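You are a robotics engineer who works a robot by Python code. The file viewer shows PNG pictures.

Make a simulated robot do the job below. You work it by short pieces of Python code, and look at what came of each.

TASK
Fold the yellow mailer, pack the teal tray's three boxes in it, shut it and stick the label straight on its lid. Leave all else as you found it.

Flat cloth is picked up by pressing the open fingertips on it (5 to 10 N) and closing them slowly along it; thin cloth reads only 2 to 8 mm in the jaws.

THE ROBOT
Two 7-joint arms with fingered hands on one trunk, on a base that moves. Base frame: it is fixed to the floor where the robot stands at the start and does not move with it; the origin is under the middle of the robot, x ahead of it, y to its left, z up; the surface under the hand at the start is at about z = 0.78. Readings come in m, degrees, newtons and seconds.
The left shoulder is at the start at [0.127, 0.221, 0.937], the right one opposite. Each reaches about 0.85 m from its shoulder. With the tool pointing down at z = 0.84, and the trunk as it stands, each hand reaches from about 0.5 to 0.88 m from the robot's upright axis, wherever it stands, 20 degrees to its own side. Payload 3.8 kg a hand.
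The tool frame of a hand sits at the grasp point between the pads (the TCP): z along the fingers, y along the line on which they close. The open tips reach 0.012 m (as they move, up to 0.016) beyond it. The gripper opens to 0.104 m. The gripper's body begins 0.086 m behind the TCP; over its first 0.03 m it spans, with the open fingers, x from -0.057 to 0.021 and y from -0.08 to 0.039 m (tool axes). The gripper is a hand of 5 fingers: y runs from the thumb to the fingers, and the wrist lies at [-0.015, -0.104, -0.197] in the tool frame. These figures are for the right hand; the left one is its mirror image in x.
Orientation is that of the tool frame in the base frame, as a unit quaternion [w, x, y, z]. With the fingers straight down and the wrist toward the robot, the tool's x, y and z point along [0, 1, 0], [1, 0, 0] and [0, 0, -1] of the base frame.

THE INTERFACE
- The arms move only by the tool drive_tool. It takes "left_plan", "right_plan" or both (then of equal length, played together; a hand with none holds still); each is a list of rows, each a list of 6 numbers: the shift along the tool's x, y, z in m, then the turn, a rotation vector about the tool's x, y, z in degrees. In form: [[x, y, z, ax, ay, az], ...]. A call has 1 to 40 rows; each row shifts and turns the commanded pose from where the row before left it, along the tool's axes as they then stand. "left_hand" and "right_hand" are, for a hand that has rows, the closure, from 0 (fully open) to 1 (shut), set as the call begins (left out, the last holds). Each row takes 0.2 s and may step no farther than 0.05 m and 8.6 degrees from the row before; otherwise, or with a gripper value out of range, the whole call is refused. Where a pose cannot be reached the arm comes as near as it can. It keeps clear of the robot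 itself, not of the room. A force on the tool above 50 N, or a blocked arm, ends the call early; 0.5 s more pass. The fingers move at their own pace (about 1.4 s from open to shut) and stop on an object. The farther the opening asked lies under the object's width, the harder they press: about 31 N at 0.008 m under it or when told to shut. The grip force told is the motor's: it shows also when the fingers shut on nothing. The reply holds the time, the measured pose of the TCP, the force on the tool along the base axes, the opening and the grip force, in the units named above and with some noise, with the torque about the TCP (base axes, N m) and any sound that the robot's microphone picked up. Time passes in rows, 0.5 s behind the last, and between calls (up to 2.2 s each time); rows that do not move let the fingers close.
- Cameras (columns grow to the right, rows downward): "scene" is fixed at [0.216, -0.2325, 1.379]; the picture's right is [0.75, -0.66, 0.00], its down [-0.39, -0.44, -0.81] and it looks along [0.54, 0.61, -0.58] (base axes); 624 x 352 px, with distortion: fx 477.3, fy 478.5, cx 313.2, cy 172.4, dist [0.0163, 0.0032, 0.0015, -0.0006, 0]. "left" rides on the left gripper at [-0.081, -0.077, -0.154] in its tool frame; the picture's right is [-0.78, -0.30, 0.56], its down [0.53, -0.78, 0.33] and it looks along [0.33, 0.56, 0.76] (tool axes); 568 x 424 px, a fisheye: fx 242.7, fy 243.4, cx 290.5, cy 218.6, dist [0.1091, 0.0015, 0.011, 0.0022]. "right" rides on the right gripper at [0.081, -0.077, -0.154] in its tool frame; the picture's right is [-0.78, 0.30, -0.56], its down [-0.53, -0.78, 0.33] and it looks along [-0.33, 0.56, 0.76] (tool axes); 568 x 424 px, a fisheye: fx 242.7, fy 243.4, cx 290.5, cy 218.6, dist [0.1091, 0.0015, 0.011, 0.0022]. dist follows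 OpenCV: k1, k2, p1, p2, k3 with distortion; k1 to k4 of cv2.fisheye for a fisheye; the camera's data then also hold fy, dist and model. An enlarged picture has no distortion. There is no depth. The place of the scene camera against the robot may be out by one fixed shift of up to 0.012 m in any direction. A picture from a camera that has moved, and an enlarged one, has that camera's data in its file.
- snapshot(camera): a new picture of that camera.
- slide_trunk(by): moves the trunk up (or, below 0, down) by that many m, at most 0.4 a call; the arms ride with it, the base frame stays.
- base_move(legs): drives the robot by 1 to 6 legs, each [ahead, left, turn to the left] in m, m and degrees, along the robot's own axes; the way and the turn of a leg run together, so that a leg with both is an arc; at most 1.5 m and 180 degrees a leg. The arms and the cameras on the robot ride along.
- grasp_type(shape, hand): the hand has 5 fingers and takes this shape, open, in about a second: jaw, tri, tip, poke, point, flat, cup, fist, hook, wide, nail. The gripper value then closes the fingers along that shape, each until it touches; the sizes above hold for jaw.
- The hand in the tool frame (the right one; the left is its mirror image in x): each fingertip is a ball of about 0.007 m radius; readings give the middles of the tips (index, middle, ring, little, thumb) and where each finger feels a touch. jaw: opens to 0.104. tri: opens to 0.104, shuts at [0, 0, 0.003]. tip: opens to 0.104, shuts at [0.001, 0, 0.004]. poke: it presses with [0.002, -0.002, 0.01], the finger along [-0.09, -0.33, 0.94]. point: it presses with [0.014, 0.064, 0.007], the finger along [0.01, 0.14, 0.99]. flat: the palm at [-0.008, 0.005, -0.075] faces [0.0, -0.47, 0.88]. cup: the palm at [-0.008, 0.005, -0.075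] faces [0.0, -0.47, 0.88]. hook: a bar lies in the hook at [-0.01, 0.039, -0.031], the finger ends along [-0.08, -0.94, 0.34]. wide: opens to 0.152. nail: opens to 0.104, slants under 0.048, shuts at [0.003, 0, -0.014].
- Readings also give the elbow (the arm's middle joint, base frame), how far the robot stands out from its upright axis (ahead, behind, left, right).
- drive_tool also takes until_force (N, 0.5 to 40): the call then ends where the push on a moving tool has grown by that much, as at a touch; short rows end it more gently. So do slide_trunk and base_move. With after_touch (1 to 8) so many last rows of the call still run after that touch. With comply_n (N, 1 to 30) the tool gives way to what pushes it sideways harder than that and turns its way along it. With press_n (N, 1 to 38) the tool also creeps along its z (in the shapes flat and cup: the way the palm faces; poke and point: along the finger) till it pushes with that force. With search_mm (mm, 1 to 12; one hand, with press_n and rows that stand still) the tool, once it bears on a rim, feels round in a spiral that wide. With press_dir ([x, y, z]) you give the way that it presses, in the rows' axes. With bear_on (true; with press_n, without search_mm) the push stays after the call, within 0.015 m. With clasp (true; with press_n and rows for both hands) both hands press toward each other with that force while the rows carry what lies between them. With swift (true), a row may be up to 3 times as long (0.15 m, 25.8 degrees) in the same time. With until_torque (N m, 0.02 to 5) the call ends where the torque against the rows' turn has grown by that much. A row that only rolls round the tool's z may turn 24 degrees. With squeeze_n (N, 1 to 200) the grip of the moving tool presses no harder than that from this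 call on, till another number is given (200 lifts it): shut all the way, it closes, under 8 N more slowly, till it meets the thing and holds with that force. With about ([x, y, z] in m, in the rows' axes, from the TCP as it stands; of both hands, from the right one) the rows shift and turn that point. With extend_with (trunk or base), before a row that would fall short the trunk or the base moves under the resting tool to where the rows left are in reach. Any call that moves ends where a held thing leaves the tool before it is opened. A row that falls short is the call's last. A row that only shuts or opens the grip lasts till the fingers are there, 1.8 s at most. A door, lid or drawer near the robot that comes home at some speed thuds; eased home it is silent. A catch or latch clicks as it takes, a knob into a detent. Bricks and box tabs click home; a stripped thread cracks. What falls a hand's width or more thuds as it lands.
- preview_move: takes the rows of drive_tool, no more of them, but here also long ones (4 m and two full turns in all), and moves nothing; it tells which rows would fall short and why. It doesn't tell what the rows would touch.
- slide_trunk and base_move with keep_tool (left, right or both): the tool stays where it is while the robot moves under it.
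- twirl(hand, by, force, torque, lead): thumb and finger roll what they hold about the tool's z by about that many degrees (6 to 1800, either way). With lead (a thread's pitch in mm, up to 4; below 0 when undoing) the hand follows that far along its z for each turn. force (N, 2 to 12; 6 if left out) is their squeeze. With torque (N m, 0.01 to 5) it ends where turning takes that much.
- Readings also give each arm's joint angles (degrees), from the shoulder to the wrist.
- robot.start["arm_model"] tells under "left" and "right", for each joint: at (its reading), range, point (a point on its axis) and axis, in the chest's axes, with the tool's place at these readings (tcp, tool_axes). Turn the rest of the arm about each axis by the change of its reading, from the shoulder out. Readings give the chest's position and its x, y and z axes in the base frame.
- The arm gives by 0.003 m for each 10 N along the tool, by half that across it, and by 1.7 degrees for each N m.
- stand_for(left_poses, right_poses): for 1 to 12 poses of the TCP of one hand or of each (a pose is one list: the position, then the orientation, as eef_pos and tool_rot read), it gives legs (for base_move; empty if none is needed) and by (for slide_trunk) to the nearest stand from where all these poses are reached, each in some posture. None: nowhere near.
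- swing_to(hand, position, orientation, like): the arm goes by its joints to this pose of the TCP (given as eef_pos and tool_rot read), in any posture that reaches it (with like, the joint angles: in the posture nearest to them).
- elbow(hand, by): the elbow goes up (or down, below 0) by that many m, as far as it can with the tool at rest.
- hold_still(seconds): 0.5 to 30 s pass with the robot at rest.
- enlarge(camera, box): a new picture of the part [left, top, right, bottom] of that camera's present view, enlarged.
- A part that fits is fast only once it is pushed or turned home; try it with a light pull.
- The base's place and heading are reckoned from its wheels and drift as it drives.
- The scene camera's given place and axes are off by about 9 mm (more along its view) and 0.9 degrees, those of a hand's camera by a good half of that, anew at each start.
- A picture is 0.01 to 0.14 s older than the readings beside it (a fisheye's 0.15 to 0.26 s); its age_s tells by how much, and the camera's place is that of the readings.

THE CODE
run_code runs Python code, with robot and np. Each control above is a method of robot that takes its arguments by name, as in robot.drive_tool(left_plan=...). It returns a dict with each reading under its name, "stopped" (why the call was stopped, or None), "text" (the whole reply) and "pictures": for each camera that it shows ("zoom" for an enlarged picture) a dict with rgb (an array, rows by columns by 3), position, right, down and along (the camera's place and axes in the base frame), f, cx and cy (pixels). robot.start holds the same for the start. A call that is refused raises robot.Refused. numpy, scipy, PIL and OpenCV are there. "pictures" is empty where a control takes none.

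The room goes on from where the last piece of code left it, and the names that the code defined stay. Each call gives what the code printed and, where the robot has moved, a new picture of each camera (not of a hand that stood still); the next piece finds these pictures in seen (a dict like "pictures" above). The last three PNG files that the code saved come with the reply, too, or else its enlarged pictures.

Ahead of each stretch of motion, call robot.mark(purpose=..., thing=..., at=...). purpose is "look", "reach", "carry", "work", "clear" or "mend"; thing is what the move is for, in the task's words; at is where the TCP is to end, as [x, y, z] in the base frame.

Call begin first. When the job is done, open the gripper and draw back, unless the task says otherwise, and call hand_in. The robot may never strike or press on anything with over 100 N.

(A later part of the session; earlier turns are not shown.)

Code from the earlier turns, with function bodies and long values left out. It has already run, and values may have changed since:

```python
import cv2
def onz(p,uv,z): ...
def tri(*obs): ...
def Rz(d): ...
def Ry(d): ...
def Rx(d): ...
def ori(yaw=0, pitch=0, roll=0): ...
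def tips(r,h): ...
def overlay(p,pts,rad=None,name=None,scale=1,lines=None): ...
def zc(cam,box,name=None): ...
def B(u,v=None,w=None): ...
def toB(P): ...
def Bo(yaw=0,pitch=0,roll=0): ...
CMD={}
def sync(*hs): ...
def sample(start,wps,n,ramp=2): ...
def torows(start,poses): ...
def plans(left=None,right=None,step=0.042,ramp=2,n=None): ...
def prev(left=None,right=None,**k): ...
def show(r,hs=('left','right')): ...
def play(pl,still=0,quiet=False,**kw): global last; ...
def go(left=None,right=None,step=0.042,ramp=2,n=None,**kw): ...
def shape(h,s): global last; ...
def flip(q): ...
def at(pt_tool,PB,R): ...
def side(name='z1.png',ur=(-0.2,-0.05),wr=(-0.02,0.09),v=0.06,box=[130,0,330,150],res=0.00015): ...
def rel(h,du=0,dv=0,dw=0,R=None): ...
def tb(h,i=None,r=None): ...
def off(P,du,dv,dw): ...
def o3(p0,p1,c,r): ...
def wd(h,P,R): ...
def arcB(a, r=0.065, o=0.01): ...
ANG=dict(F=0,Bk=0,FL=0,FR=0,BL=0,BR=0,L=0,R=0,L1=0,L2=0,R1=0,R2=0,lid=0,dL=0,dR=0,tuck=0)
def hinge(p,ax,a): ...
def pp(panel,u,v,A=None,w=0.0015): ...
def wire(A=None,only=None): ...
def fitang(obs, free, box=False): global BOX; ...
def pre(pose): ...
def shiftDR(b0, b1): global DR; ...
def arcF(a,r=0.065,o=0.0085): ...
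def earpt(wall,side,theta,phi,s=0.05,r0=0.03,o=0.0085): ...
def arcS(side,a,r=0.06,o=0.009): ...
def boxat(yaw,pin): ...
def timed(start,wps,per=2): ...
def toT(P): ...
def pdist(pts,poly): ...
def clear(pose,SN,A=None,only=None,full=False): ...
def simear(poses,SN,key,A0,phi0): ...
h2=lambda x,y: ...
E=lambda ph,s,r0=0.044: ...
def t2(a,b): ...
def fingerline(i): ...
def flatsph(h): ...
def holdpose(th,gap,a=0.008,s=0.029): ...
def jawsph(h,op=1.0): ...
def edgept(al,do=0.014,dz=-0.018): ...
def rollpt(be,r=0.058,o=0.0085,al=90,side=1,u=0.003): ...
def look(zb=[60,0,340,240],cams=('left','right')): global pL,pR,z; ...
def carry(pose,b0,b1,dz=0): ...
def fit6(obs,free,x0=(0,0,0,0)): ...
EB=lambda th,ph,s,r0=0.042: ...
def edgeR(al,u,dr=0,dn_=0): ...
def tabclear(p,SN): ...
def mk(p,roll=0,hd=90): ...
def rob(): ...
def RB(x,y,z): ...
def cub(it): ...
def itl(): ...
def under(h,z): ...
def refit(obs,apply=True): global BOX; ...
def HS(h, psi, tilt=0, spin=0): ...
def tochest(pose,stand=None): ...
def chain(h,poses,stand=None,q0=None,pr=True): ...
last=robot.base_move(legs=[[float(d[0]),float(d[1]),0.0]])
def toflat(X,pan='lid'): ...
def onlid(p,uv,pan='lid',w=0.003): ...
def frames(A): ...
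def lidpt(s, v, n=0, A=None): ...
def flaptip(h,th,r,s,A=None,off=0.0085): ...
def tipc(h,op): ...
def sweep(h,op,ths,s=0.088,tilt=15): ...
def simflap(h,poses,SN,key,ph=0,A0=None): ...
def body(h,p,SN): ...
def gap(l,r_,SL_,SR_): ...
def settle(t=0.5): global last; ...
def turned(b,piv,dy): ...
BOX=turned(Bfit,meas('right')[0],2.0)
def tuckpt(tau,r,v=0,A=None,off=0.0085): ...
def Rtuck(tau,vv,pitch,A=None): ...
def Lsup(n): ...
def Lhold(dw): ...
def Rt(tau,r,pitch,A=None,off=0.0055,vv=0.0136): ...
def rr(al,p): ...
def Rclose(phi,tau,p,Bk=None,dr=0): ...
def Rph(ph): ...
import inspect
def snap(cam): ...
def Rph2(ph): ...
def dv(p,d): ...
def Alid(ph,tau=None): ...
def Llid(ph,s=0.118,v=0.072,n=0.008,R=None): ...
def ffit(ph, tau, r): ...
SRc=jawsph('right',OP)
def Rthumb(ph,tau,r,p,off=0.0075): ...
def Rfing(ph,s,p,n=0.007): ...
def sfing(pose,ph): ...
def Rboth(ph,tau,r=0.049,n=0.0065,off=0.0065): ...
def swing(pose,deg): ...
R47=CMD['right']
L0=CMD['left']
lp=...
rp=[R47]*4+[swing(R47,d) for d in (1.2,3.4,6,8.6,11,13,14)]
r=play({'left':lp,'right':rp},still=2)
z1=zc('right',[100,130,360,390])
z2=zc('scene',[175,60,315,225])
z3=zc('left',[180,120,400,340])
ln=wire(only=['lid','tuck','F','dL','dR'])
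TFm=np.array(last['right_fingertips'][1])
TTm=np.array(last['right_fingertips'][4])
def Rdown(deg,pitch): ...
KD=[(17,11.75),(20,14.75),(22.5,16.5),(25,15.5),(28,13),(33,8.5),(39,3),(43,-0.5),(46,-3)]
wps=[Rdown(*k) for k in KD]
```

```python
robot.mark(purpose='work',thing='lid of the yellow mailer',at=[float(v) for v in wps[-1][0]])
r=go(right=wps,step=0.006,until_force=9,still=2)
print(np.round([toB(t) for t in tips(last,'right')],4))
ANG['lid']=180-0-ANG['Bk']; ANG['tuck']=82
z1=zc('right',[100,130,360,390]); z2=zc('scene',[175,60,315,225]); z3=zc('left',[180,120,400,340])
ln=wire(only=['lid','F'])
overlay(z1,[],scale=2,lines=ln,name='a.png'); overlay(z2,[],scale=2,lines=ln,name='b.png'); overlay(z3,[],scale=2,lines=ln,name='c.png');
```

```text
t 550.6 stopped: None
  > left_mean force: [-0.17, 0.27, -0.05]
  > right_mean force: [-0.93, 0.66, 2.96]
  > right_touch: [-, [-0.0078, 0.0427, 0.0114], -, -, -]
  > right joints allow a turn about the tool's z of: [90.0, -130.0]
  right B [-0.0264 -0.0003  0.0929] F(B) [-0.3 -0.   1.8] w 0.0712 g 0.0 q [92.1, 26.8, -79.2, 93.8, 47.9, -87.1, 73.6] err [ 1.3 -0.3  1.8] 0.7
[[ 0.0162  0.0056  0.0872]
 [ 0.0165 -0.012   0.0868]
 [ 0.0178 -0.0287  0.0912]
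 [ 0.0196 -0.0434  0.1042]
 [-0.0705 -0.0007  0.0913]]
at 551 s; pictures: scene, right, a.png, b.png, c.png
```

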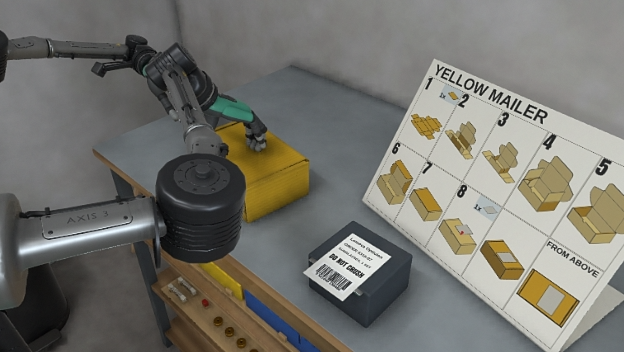

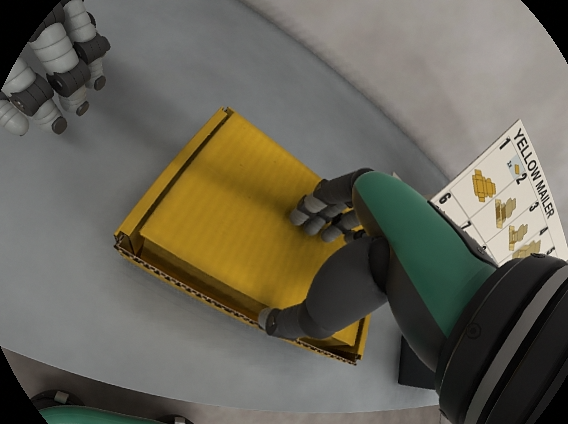

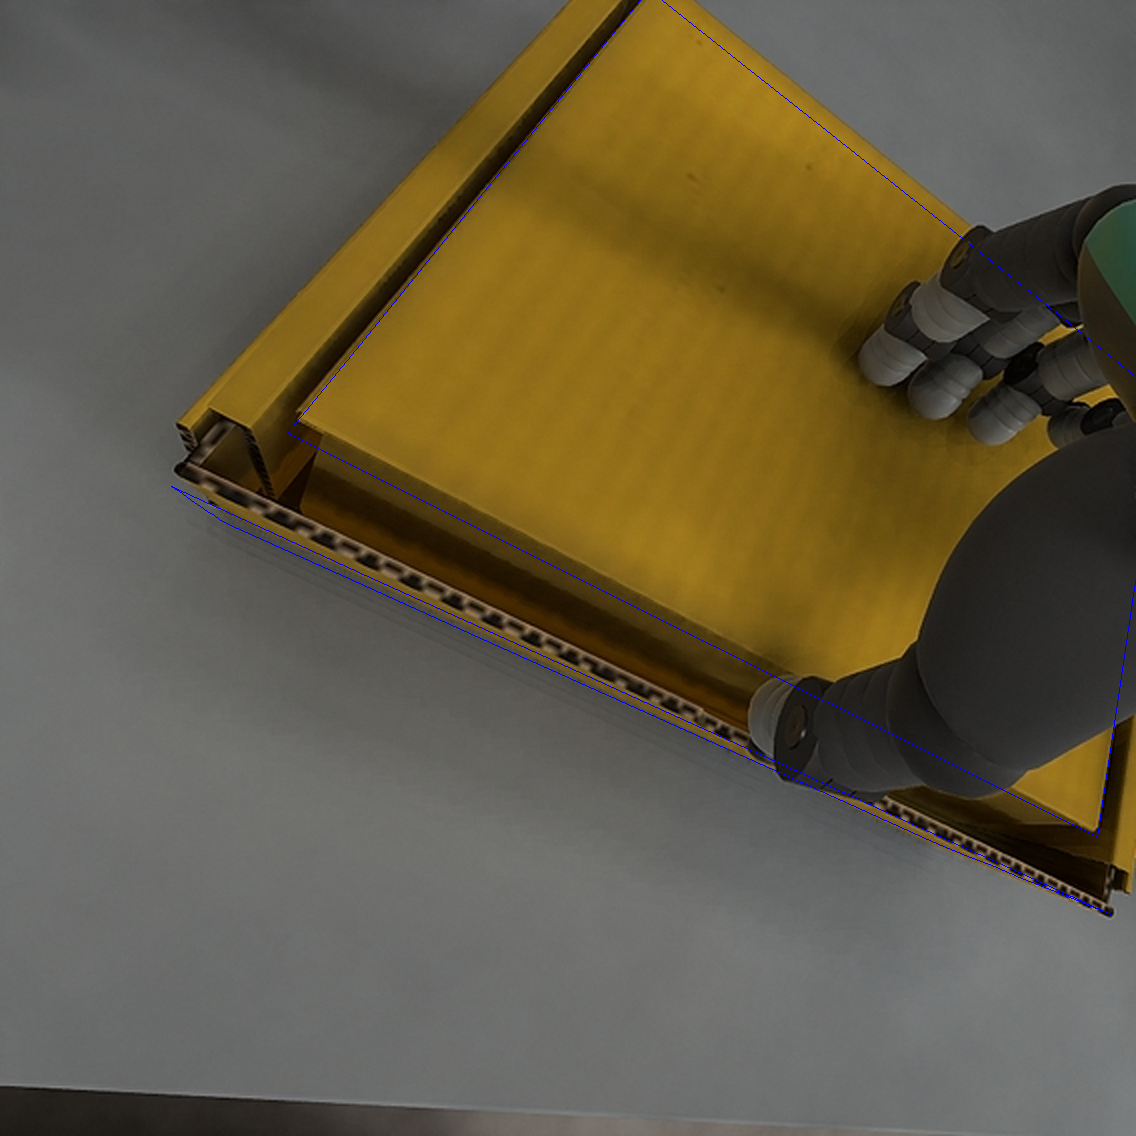

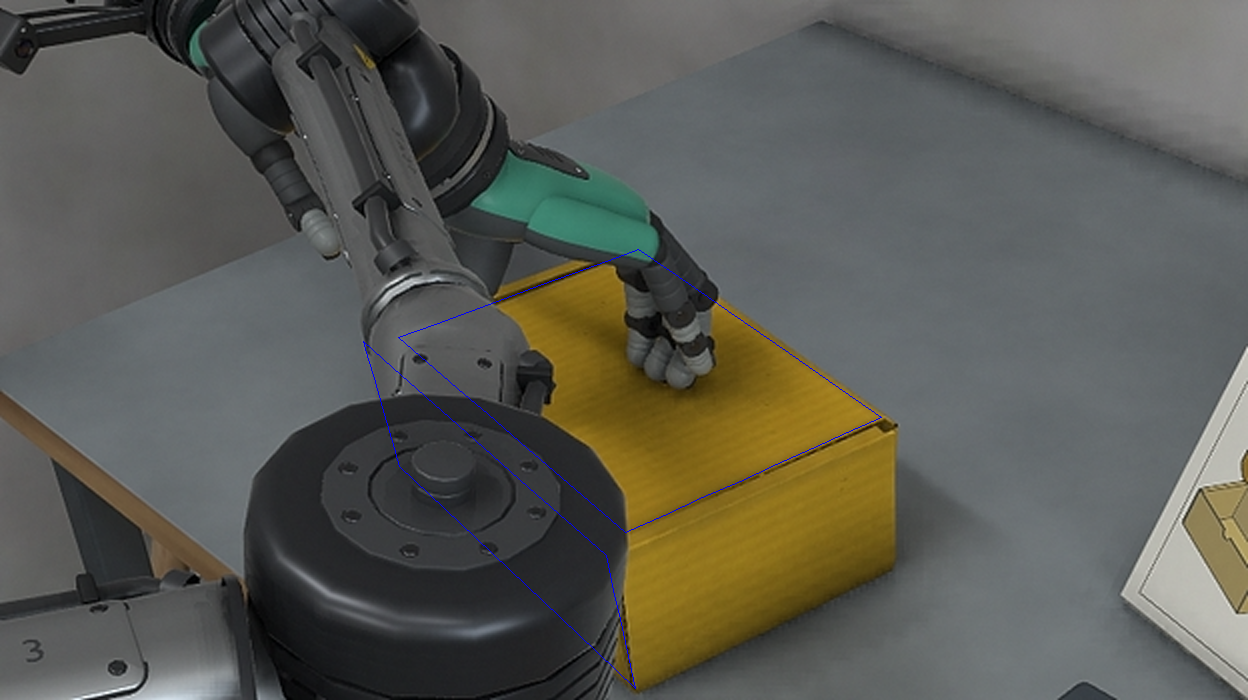

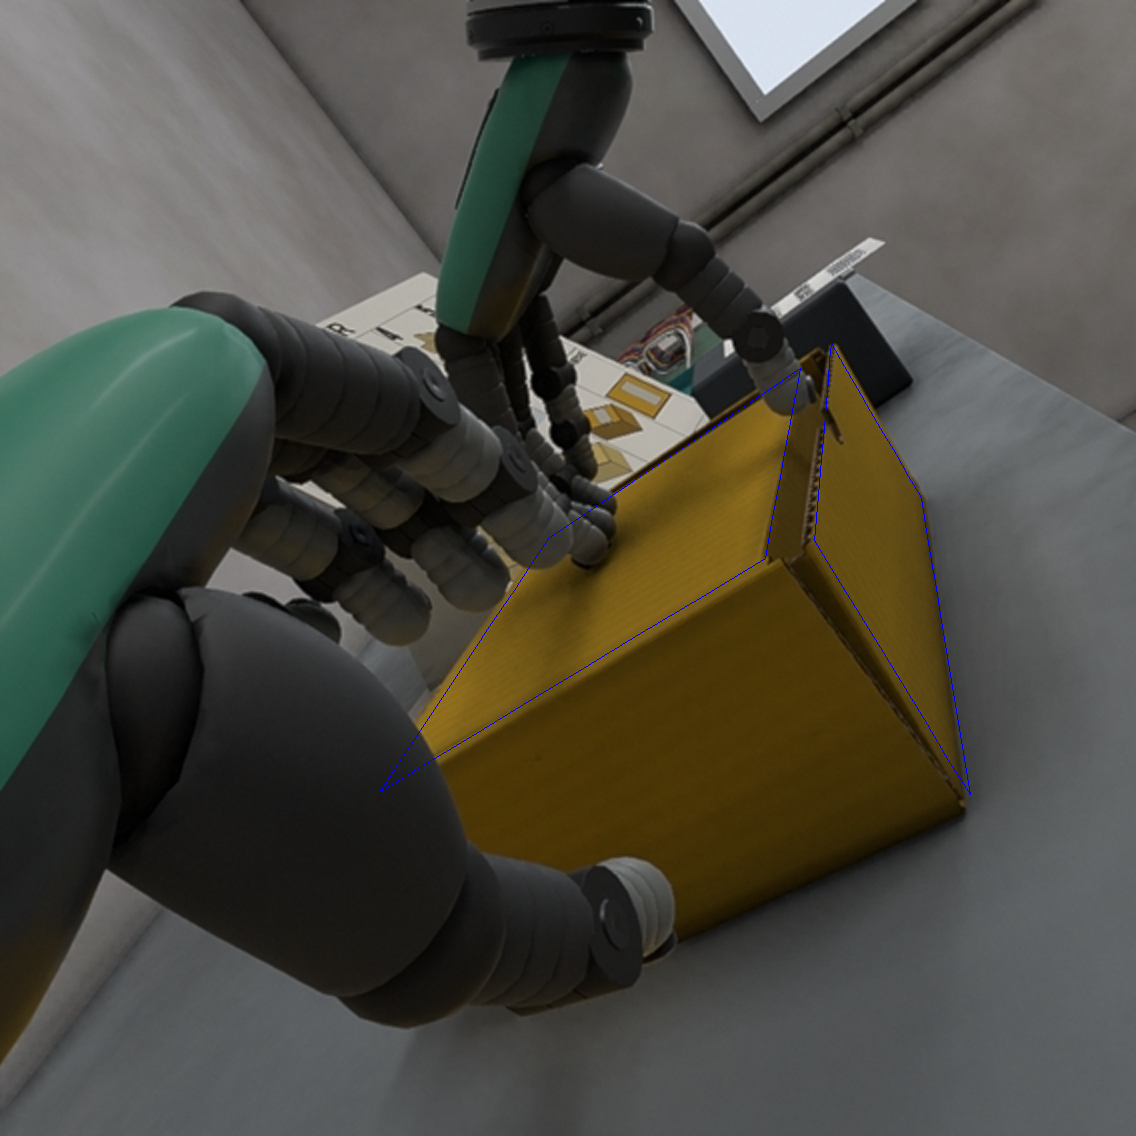

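```python
robot.mark(purpose='work',thing='lid of the yellow mailer',at=[float(v) for v in CMD['right'][0]-np.array([0,0,0.004])])
r=play({'right':timed(CMD['right'],[rel('right',-0.001,0,-0.004)],2)},still=2,until_force=8)
print(np.round([toB(t) for t in tips(last,'right')],4))
up=rel('right',-0.002,0,0.022)
robot.mark(purpose='clear',thing='lid of the yellow mailer',at=[float(v) for v in up[0]])
r=go(right=[up],step=0.008,still=3)
z1=zc('right',[90,70,390,370]); z2=zc('scene',[175,60,315,225]); z3=zc('left',[180,120,400,340])
ln=wire(only=['lid','F'])
overlay(z1,[],scale=2,lines=ln,name='a.png'); overlay(z2,[],scale=2,lines=ln,name='b.png'); overlay(z3,[],scale=2,lines=ln,name='c.png');
```

```text
t 551.8 stopped: None
  > left_mean force: [-0.2, 0.26, 0.08]
  > right_mean force: [-0.95, -1.18, 7.42]
  > right_touch: [[0.0094, 0.0463, 0.0108], [-0.0096, 0.0442, 0.0126], -, -, -]
  > right joints allow a turn about the tool's z of: [90.0, -130.0]
  right B [-0.0264 -0.0006  0.0925] F(B) [ 0.1 -1.   8.2] w 0.0715 g 0.1 q [91.8, 26.9, -79.2, 93.9, 47.6, -86.8, 73.8] err [ 2.3 -0.6  5.4] 0.8
[[ 0.0182  0.0055  0.0866]
 [ 0.0176 -0.0132  0.0876]
 [ 0.0179 -0.0289  0.0907]
 [ 0.0197 -0.0437  0.1036]
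 [-0.0705 -0.0011  0.0907]]
t 553.2 stopped: None
  > left_mean force: [0.01, 0.2, -0.1]
  > right_mean force: [0.25, 0.12, -0.03]
  > right joints allow a turn about the tool's z of: [90.0, -130.0]
  right B [-0.03    0.0006  0.1097] F(B) [-0.5  0.8 -0.6] w 0.0716 g 0.0 q [94.3, 27.0, -78.8, 94.3, 50.4, -88.3, 73.3] err [0.7 0.6 0.6] 0.1
at 553 s; pictures: scene, right, a.png, b.png, c.png
```

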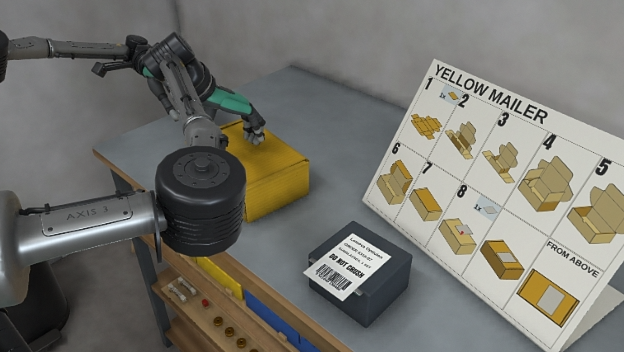

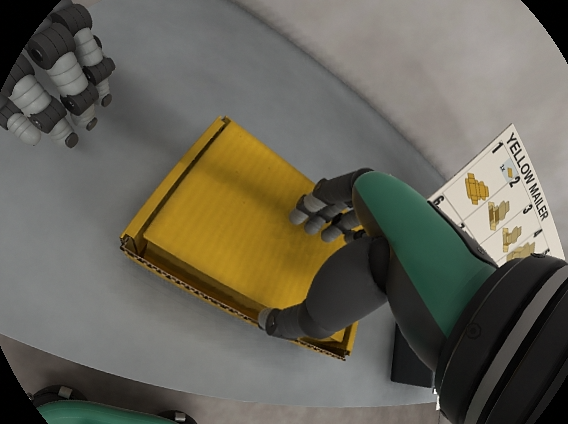

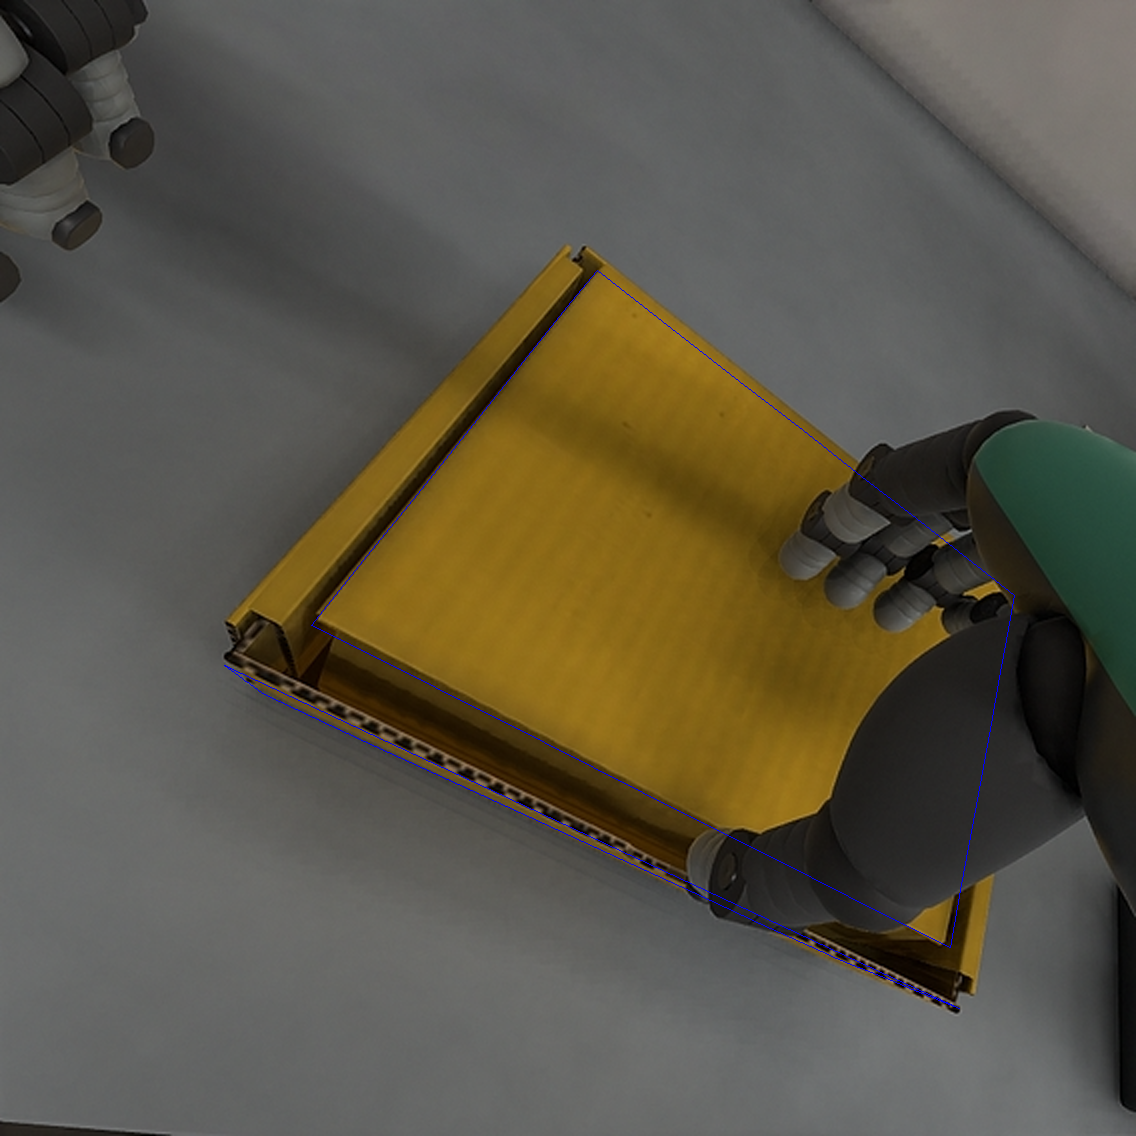

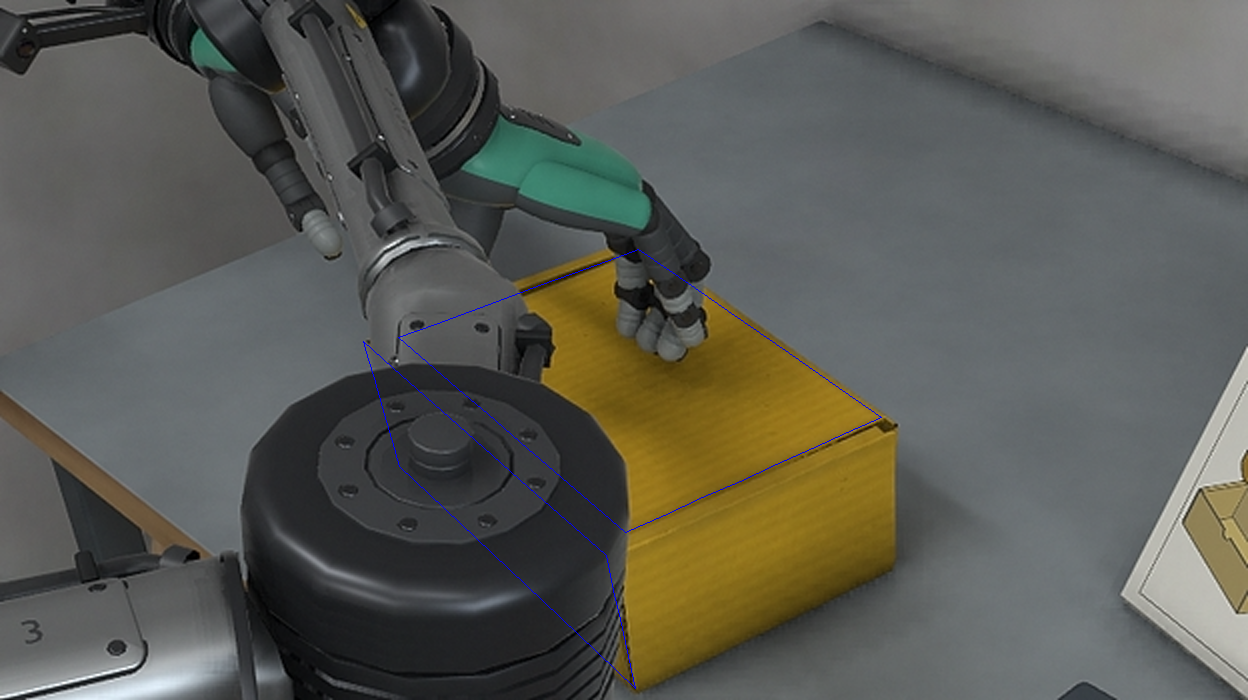

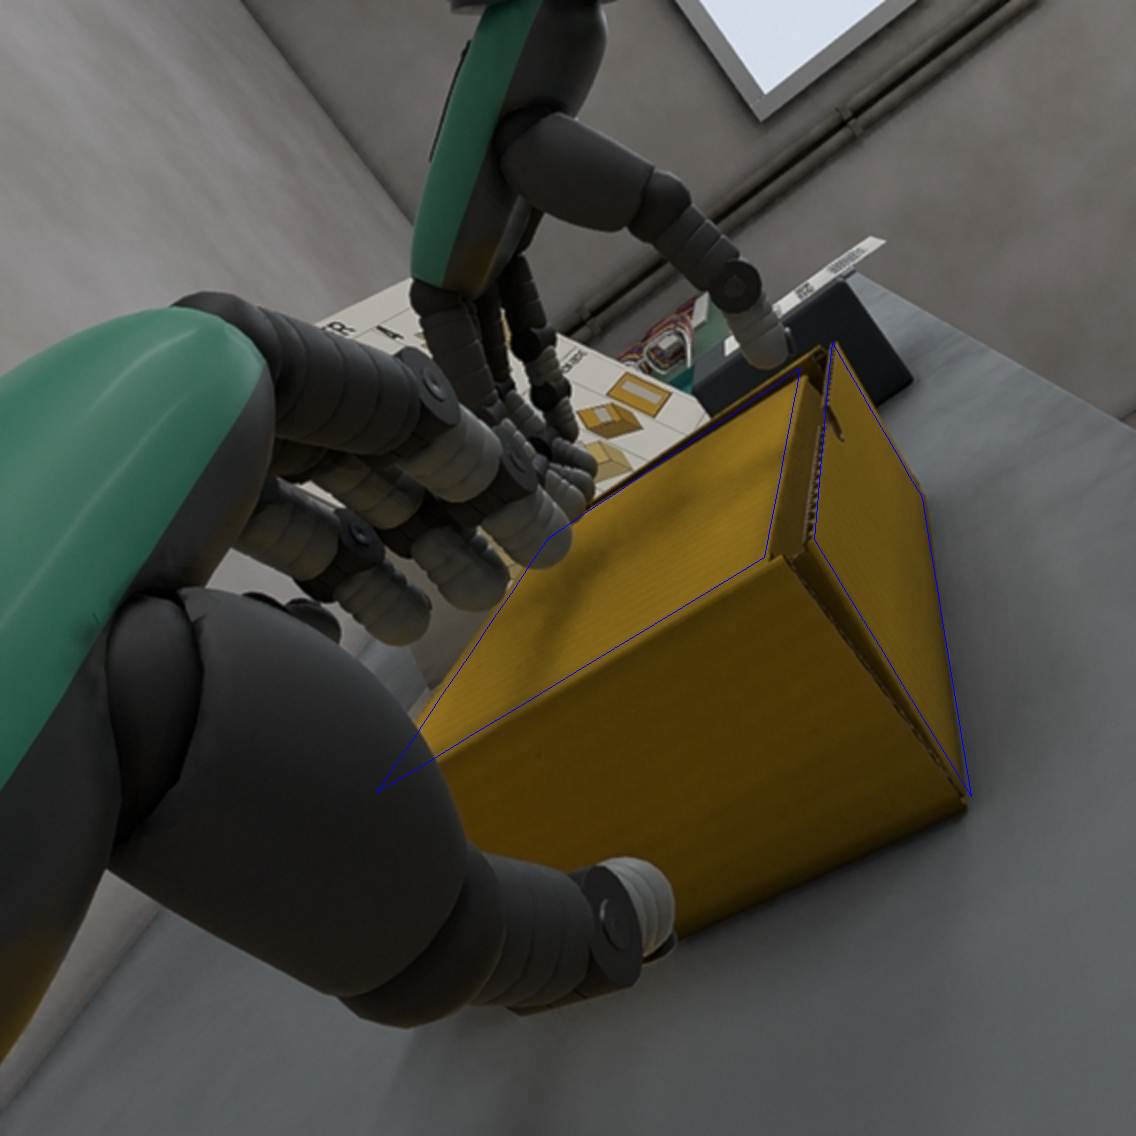

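```python
ANG['lid']=181-ANG['Bk']; ANG['tuck']=81
zl=zc('scene',[285,205,425,335]); zs=zc('scene',[420,180,600,345]); zL=zc('left',[315,155,365,205])
overlay(zl,[],scale=2,name='a.png'); overlay(zs,[],scale=2,name='b.png'); overlay(zL,[],scale=2,name='c.png');
```

```text
at 553 s; pictures: a.png, b.png, c.png
```

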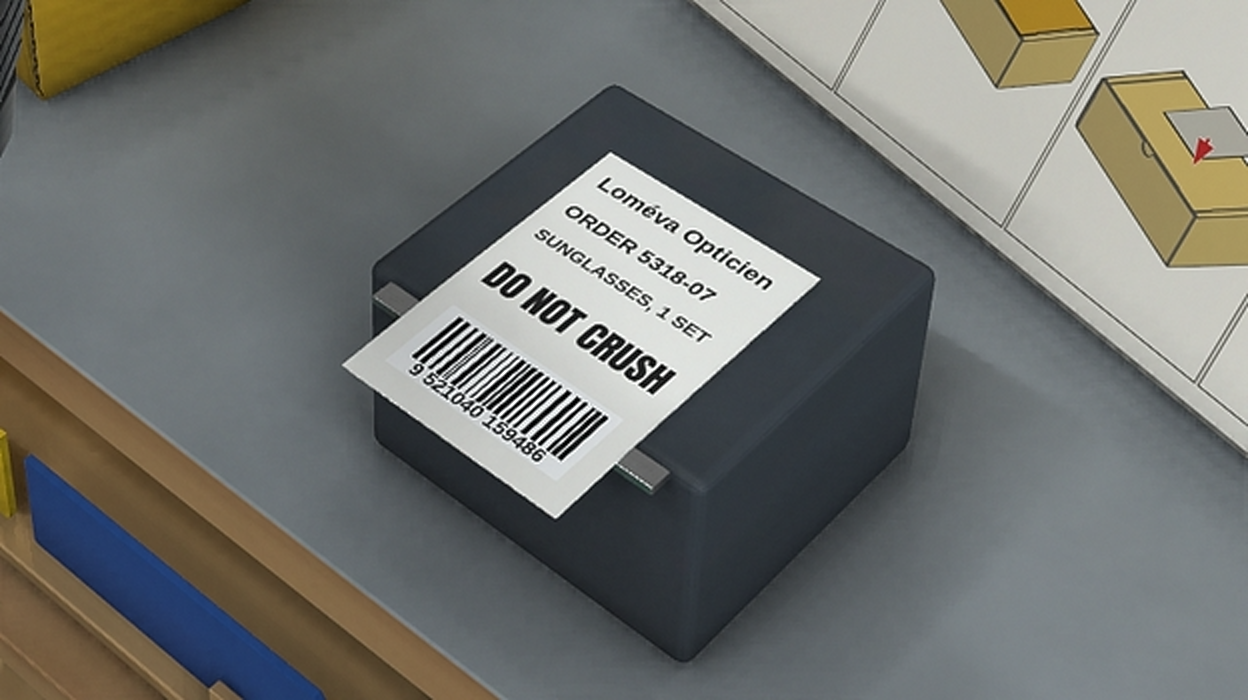

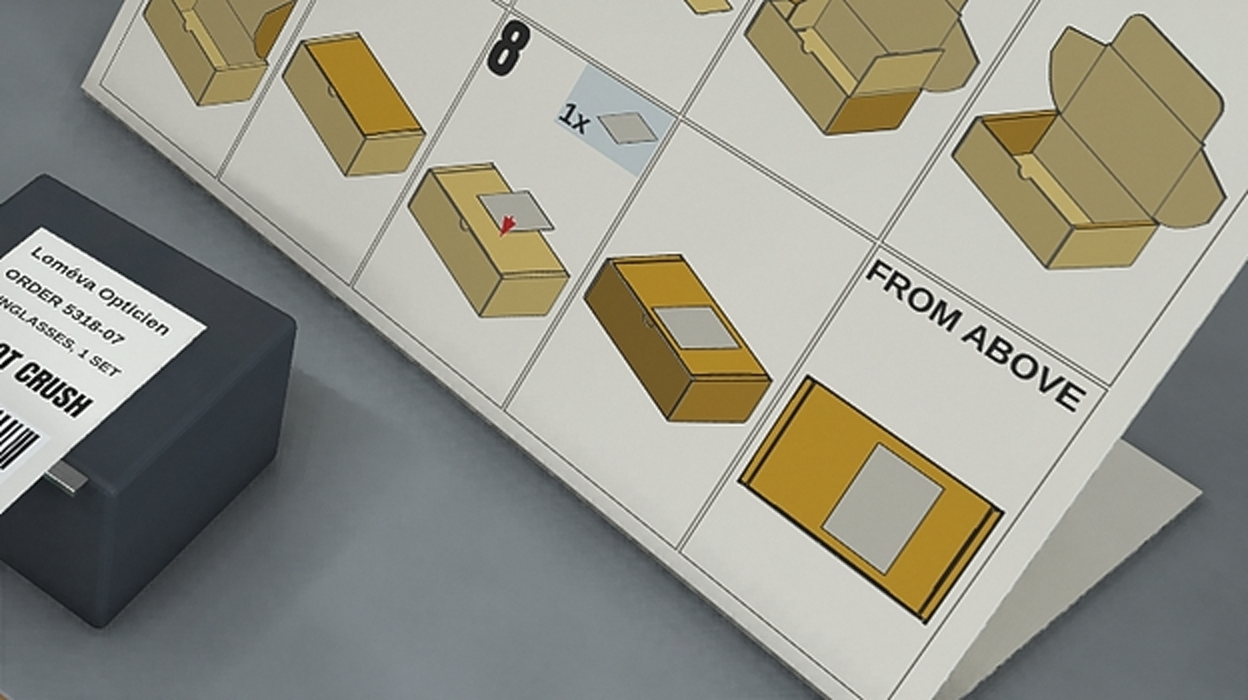

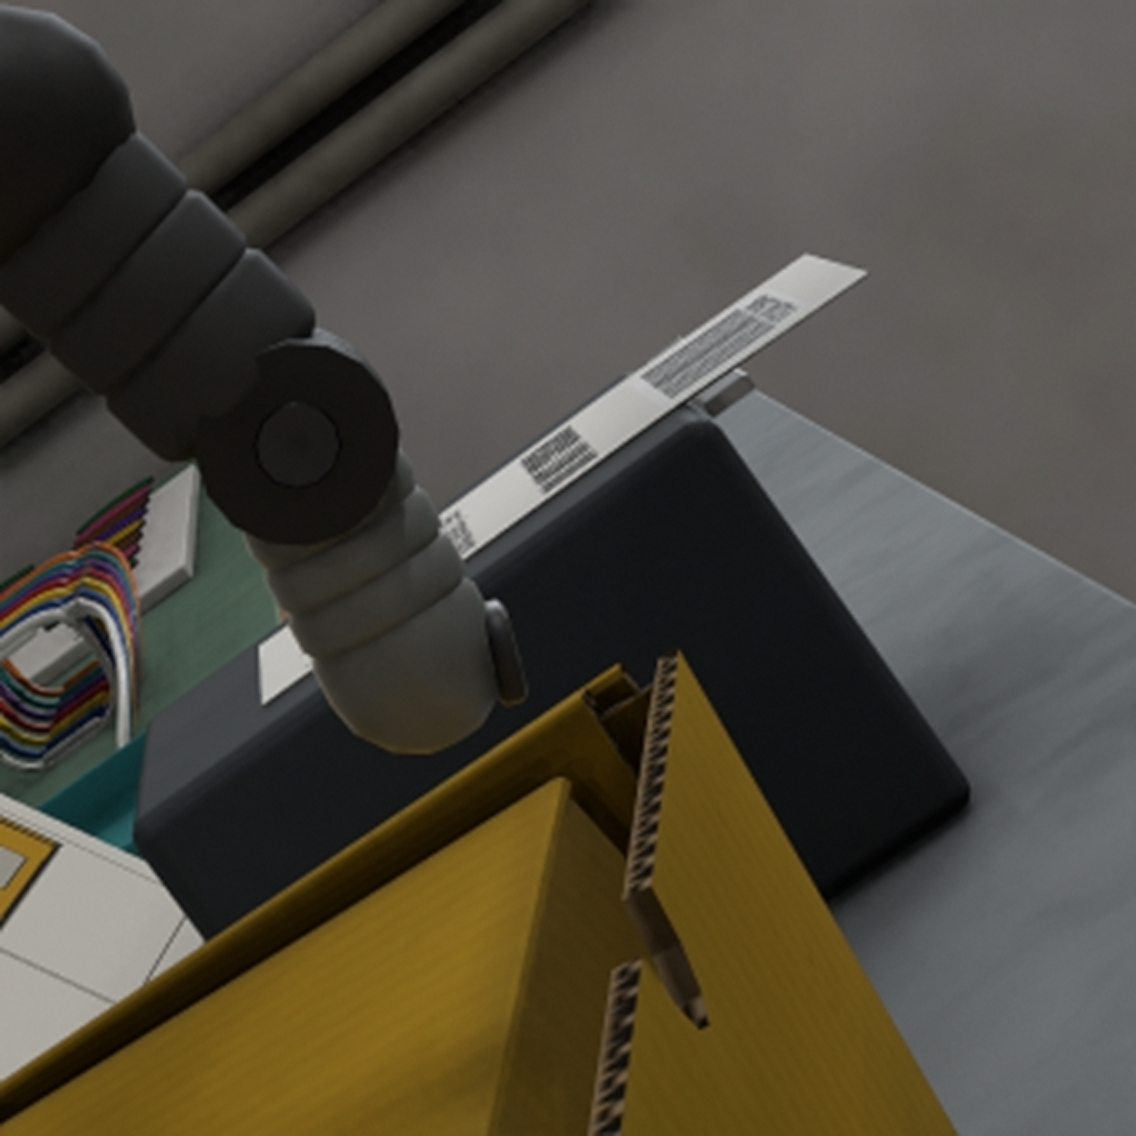

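```python
C={}
for k,a,b in [('FL',(611,152),(262,703)),('FR',(821,278),(259,644)),('NR',(556,519),(806,254)),('NL',(342,365),(868,272))]:
    X,e=tri((zl,h2(*a)),(zL,h2(*b))); C[k]=X; print(k,X,e)
print('width',np.linalg.norm(C['FL']-C['FR']),np.linalg.norm(C['NL']-C['NR']),'len',np.linalg.norm(C['FL']-C['NL']),np.linalg.norm(C['FR']-C['NR']))
for a,b in (('FL','NL'),('FR','NR')):
    d=C[a]-C[b]; print(np.degrees(np.arctan2(d[1],d[0])),np.degrees(np.arctan2(d[2],np.hypot(d[0],d[1]))))
print('bar',tri((zl,h2(373,297)),(zL,h2(750,385))), 'dispenser bottom',onz(zl,h2(684,662),0.78),onz(zl,h2(375,440),0.78),onz(zl,h2(910,445),0.78))
H=cv2.getPerspectiveTransform(np.float32([(808,376),(1003,512),(926,624),(739,481)]),np.float32([(73,116),(73,-116),(-73,-116),(-73,116)]))
print(cv2.perspectiveTransform(np.float32([[(879,443),(943,489),(885,574),(822,527)]]),H))
print(onz(zl,h2(0,310),0.78),onz(zl,h2(500,698),0.78))
```

```text
FL [0.6394 0.13   0.855 ] [0.0005, 0.0005]
FR [0.6439 0.0542 0.8548] [0.0005, 0.0005]
NR [0.5299 0.0482 0.8535] [0.0008, 0.0008]
NL [0.5256 0.1241 0.8539] [0.0008, 0.0008]
width 0.07592933419695791 0.07612102694718167 len 0.11398332711416367 0.11417735358444565
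2.945931845794432 0.5206148611379077
3.0422296605173607 0.6578659585375757
bar (array([0.5496, 0.1379, 0.8522]), [0.0004, 0.0004]) dispenser bottom [0.5641 0.0297 0.78  ] [0.5567 0.1459 0.78  ] [0.6708 0.0337 0.78  ]
[[[ 57.0323  17.5402]
  [ 56.2322 -58.476 ]
  [-56.5675 -58.2809]
  [-57.1944  18.185 ]]]
[0.5074 0.267  0.78  ] [0.5193 0.0566 0.78  ]
at 553 s; pictures: none, as the robot has not moved
```

```python
LY=3.1; eL=Rz(LY)@np.array([1,0,0.]); NE=(C['NL']+C['NR'])/2; NE[2]=0.854
Gp=(NE+eL*0.009+np.array([0,0,0.001]),ori(LY,90))
Pre=(Gp[0]-eL*0.045,Gp[1])
sync('right')
wr=[(np.array([0.605,0.405,0.935]),ori(-4,12)),(np.array([0.535,0.28,0.945]),ori(-2,45)),(np.array([0.485,0.15,0.895]),ori(2,78)),Pre]
chain('right',sample(CMD['right'],wr,12)+[Gp]); print(wd('right',*Gp))
Pl=(B(-0.040,-0.02,0.108),Bo(0,75))
q=chain('right',[Gp],pr=False,q0=chain('right',sample(CMD['right'],wr,12),pr=False))
chain('right',sample(Gp,[(Gp[0]+np.array([-0.03,0,0.05]),ori(LY,85)),(np.array([0.54,0.28,0.93]),ori(0,80)),Pl],8),q0=q)
r=prev(right=wr+[Gp])
```

```text
r [-0.034 -0.008  0.122] [103  30 -88  99  54 -84  79] err 0.0 0.0 margin 31
r [-0.042 -0.026  0.145] [106  35 -89 107  50 -85  83] err 0.0 0.0 margin 30
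r [-0.056 -0.057  0.157] [103  43 -88 120  39 -87  86] err 0.0 0.0 margin 24
r [-0.074 -0.093  0.162] [ 94  52 -83 132  24 -89  86] err 0.0 0.0 margin 12
r [-0.092 -0.132  0.164] [ 77  62 -74 143   6 -87  84] err 0.0 0.0 margin 1
r [-0.109 -0.171  0.165] [ 58  75 -65 144 -12 -80  88] err 48.3 6.1 margin 0
r [-0.124 -0.208  0.16 ] [ 43  88 -63 144 -34 -74 104] err 72.0 8.9 margin 0
r [-0.139 -0.245  0.146] [ 34  95 -68 144 -59 -76 121] err 34.8 4.5 margin 0
r [-0.149 -0.283  0.127] [ 27  95 -71 139 -77 -84 134] err 0.0 0.0 margin 5
r [-0.147 -0.327  0.104] [ 19  91 -68 125 -89 -92 145] err 0.0 0.0 margin 19
r [-0.141 -0.357  0.085] [  8  86 -58 114 -94 -96 152] err 0.0 0.0 margin 19
r [-0.138 -0.372  0.075] [ -1  82 -47 108 -97 -96 155] err 0.0 0.0 margin 17
r [-0.093 -0.366  0.075] [  1  76 -41 103 -99 -86 157] err 0.0 0.0 margin 15
0.433
r [-0.106 -0.367  0.095] [ -5  83 -37 110 -94 -89 155] err 0.0 0.0 margin 17
r [-0.122 -0.358  0.133] [ 12  96 -58 123 -85 -92 152] err 0.0 0.0 margin 20
r [-0.118 -0.288  0.144] [ 12  89 -51 131 -83 -85 136] err 0.0 0.0 margin 13
r [-0.111 -0.216  0.149] [  5  69 -38 133 -84 -72 119] err 0.0 0.0 margin 11
r [-0.098 -0.145  0.148] [  9  47 -39 130 -86 -60 102] err 0.0 0.0 margin 14
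r [-0.072 -0.079  0.133] [ 17  30 -44 120 -87 -58  93] err 0.0 0.0 margin 24
r [-0.051 -0.039  0.117] [ 24  23 -48 111 -87 -60  92] err 0.0 0.0 margin 33
r [-0.04  -0.02   0.108] [ 27  20 -51 105 -86 -61  92] err 0.0 0.0 margin 39
17 rows: right hand would fall short: row 7, 8, 9, 10, 11, 12, 13, 14, 15 (row 7: joint 4 at its end (1 is at the shoulder); short by 0.012 m and 2.0 degrees; another posture of the arm reaches the last pose; with extend_with the robot looks for a place from which the rows are in reach)
right fingertips at the last pose, as now bent (base frame): [[0.539, 0.092, 0.898], [0.54, 0.075, 0.899], [0.537, 0.058, 0.899], [0.525, 0.043, 0.9], [0.539, 0.086, 0.811]]
at 553 s; pictures: scene
```

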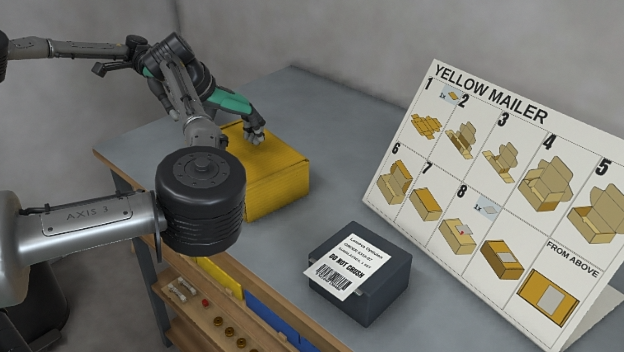

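```python
wr=[(np.array([0.635,0.43,0.94]),ori(-4,22)),(np.array([0.635,0.38,0.955]),ori(-2,50)),(np.array([0.60,0.29,0.94]),ori(0,74)),(np.array([0.53,0.18,0.895]),ori(2,86)),(np.array([0.49,0.115,0.865]),ori(3,90)),Pre]
sm=sample(CMD['right'],wr,16)
chain('right',sm+[Gp]); print([wd('right',*p) for p in sm])
for p in sm:
    a,ra=body('right',p,SRc); over=a[:,0]+ra>0.49
    # distance to dispenser+label block and the table
    lo=np.array([0.525,0.028,0.78]); hi=np.array([0.675,0.152,0.857]); d=np.linalg.norm(np.maximum(0,np.maximum(lo-a,a-hi)),axis=1)-ra
    print(np.round(p[0],3),'table',round((a[over,2]-ra[over]).min()-0.78,3) if over.any() else None,'disp',round(d.min(),3),clear(p,SRc,None,only=['lid','F','R'])[:2])
r=prev(right=wr+[Gp])
```

```text
r [-0.029 -0.     0.117] [102  28 -88  96  54 -84  78] err 0.0 0.0 margin 31
r [-0.026 -0.003  0.132] [104  30 -89 101  49 -84  81] err 0.0 0.0 margin 31
r [-0.023 -0.009  0.15 ] [103  32 -88 106  40 -86  84] err 0.0 0.0 margin 29
r [-0.022 -0.017  0.161] [ 98  35 -86 112  28 -88  85] err 0.0 0.0 margin 27
r [-0.021 -0.028  0.168] [ 89  37 -80 117  13 -89  83] err 0.0 0.0 margin 26
r [-0.019 -0.044  0.173] [ 74  39 -70 121  -5 -87  77] err 0.0 0.0 margin 23
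r [-0.018 -0.063  0.175] [ 56  39 -57 124 -22 -79  71] err 0.0 0.0 margin 20
r [-0.021 -0.089  0.173] [ 40  40 -47 127 -37 -67  71] err 0.0 0.0 margin 17
r [-0.033 -0.124  0.167] [ 25  42 -38 128 -53 -56  80] err 0.0 0.0 margin 16
r [-0.047 -0.163  0.159] [ 11  45 -28 128 -73 -49  97] err 0.0 0.0 margin 16
r [-0.069 -0.205  0.144] [  1  53 -24 127 -86 -53 115] err 0.0 0.0 margin 17
r [-0.092 -0.246  0.127] [ -5  65 -26 125 -93 -66 130] err 0.0 0.0 margin 19
r [-0.115 -0.286  0.109] [ -9  73 -29 121 -97 -78 140] err 0.0 0.0 margin 23
r [-0.139 -0.326  0.091] [ -14   78  -31  116 -100  -89  147] err 0.0 0.0 margin 25
r [-0.14  -0.356  0.08 ] [ -14   79  -32  111 -100  -92  153] err 0.0 0.0 margin 19
r [-0.138 -0.372  0.075] [-14  80 -33 108 -99 -93 156] err 0.0 0.0 margin 16
r [-0.093 -0.366  0.075] [  -3   75  -36  103 -100  -85  157] err 0.0 0.0 margin 15
[0.459, 0.443, 0.42, 0.397, 0.375, 0.356, 0.343, 0.333, 0.325, 0.328, 0.33, 0.341, 0.359, 0.379, 0.401, 0.412]
[0.629 0.446 0.897] table 0.106 disp 0.248 ('lid', 25.2)
[0.631 0.444 0.912] table 0.118 disp 0.251 ('lid', 38.5)
[0.634 0.437 0.93 ] table 0.129 disp 0.253 ('lid', 49.3)
[0.635 0.429 0.941] table 0.134 disp 0.253 ('lid', 53.8)
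[0.635 0.417 0.948] table 0.135 disp 0.249 ('lid', 54.7)
[0.635 0.402 0.953] table 0.134 disp 0.24 ('lid', 54.4)
[0.635 0.383 0.955] table 0.132 disp 0.227 ('lid', 52.0)
[0.63  0.357 0.953] table 0.126 disp 0.195 ('lid', 46.3)
[0.616 0.323 0.947] table 0.118 disp 0.155 ('R', 37.6)
[0.598 0.286 0.939] table 0.108 disp 0.115 ('R', 50.7)
[0.574 0.245 0.924] table 0.092 disp 0.086 ('R', 83.9)
[0.547 0.206 0.907] table 0.072 disp 0.045 ('R', 124.0)
[0.521 0.168 0.889] table 0.053 disp 0.008 ('R', 167.6)
[0.494 0.131 0.871] table 0.037 disp 0.022 ('R', 211.4)
[0.49 0.1  0.86] table 0.025 disp 0.025 ('R', 239.6)
[0.492 0.084 0.855] table 0.02 disp 0.023 ('R', 253.1)
20 rows: every row is in reach
right fingertips at the last pose, as now bent (base frame): [[0.54, 0.092, 0.898], [0.54, 0.075, 0.899], [0.537, 0.058, 0.899], [0.525, 0.042, 0.9], [0.539, 0.086, 0.811]]
at 553 s; pictures: scene
```

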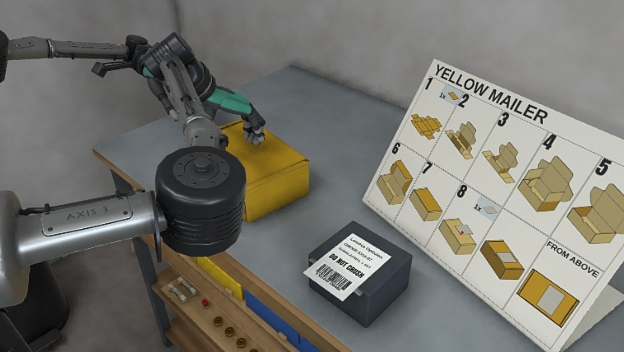

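```python
Pre=(Gp[0]-eL*0.048,Gp[1])
wr=[(np.array([0.635,0.43,0.94]),ori(-4,22)),(np.array([0.635,0.38,0.955]),ori(-2,50)),(np.array([0.595,0.295,0.94]),ori(0,74)),(np.array([0.518,0.192,0.895]),ori(2,86)),(np.array([0.484,0.12,0.865]),ori(3,90)),Pre]
pl=plans(right=wr)
ds=[]
for p in pl['right']:
    a,ra=body('right',p,SRc); ds.append(round((np.linalg.norm(np.maximum(0,np.maximum(lo-a,a-hi)),axis=1)-ra).min(),3))
print(ds)
r=robot.preview_move(right_plan=torows(CMD['right'],pl['right'])); print(r['text'])
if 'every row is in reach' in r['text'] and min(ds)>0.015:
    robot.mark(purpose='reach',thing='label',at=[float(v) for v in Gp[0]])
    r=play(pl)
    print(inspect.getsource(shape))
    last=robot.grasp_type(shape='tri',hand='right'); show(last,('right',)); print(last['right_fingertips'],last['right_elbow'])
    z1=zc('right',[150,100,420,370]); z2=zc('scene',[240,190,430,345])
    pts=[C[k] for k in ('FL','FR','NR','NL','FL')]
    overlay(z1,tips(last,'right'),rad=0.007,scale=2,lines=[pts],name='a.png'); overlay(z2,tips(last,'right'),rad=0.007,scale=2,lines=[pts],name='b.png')
```

```text
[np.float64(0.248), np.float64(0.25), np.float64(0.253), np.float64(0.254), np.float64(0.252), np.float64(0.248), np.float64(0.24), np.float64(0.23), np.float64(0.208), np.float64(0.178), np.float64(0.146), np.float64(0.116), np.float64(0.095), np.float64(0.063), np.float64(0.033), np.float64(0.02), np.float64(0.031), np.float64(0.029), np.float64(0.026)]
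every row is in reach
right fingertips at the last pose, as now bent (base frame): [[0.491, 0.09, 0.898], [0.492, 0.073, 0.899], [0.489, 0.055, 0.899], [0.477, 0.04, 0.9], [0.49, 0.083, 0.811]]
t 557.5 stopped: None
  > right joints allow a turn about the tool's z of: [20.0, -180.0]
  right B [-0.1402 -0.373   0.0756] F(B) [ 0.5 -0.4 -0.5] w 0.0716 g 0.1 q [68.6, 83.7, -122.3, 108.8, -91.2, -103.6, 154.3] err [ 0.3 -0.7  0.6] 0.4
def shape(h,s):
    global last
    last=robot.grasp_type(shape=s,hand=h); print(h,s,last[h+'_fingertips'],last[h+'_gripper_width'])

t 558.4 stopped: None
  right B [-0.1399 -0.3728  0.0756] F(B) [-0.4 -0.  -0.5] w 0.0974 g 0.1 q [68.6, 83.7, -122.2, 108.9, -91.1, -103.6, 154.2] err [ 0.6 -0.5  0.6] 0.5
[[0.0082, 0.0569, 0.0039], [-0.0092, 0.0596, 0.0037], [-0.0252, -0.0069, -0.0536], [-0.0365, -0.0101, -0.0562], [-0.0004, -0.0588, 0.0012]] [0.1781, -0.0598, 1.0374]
at 559 s; pictures: scene, right, a.png, b.png
```

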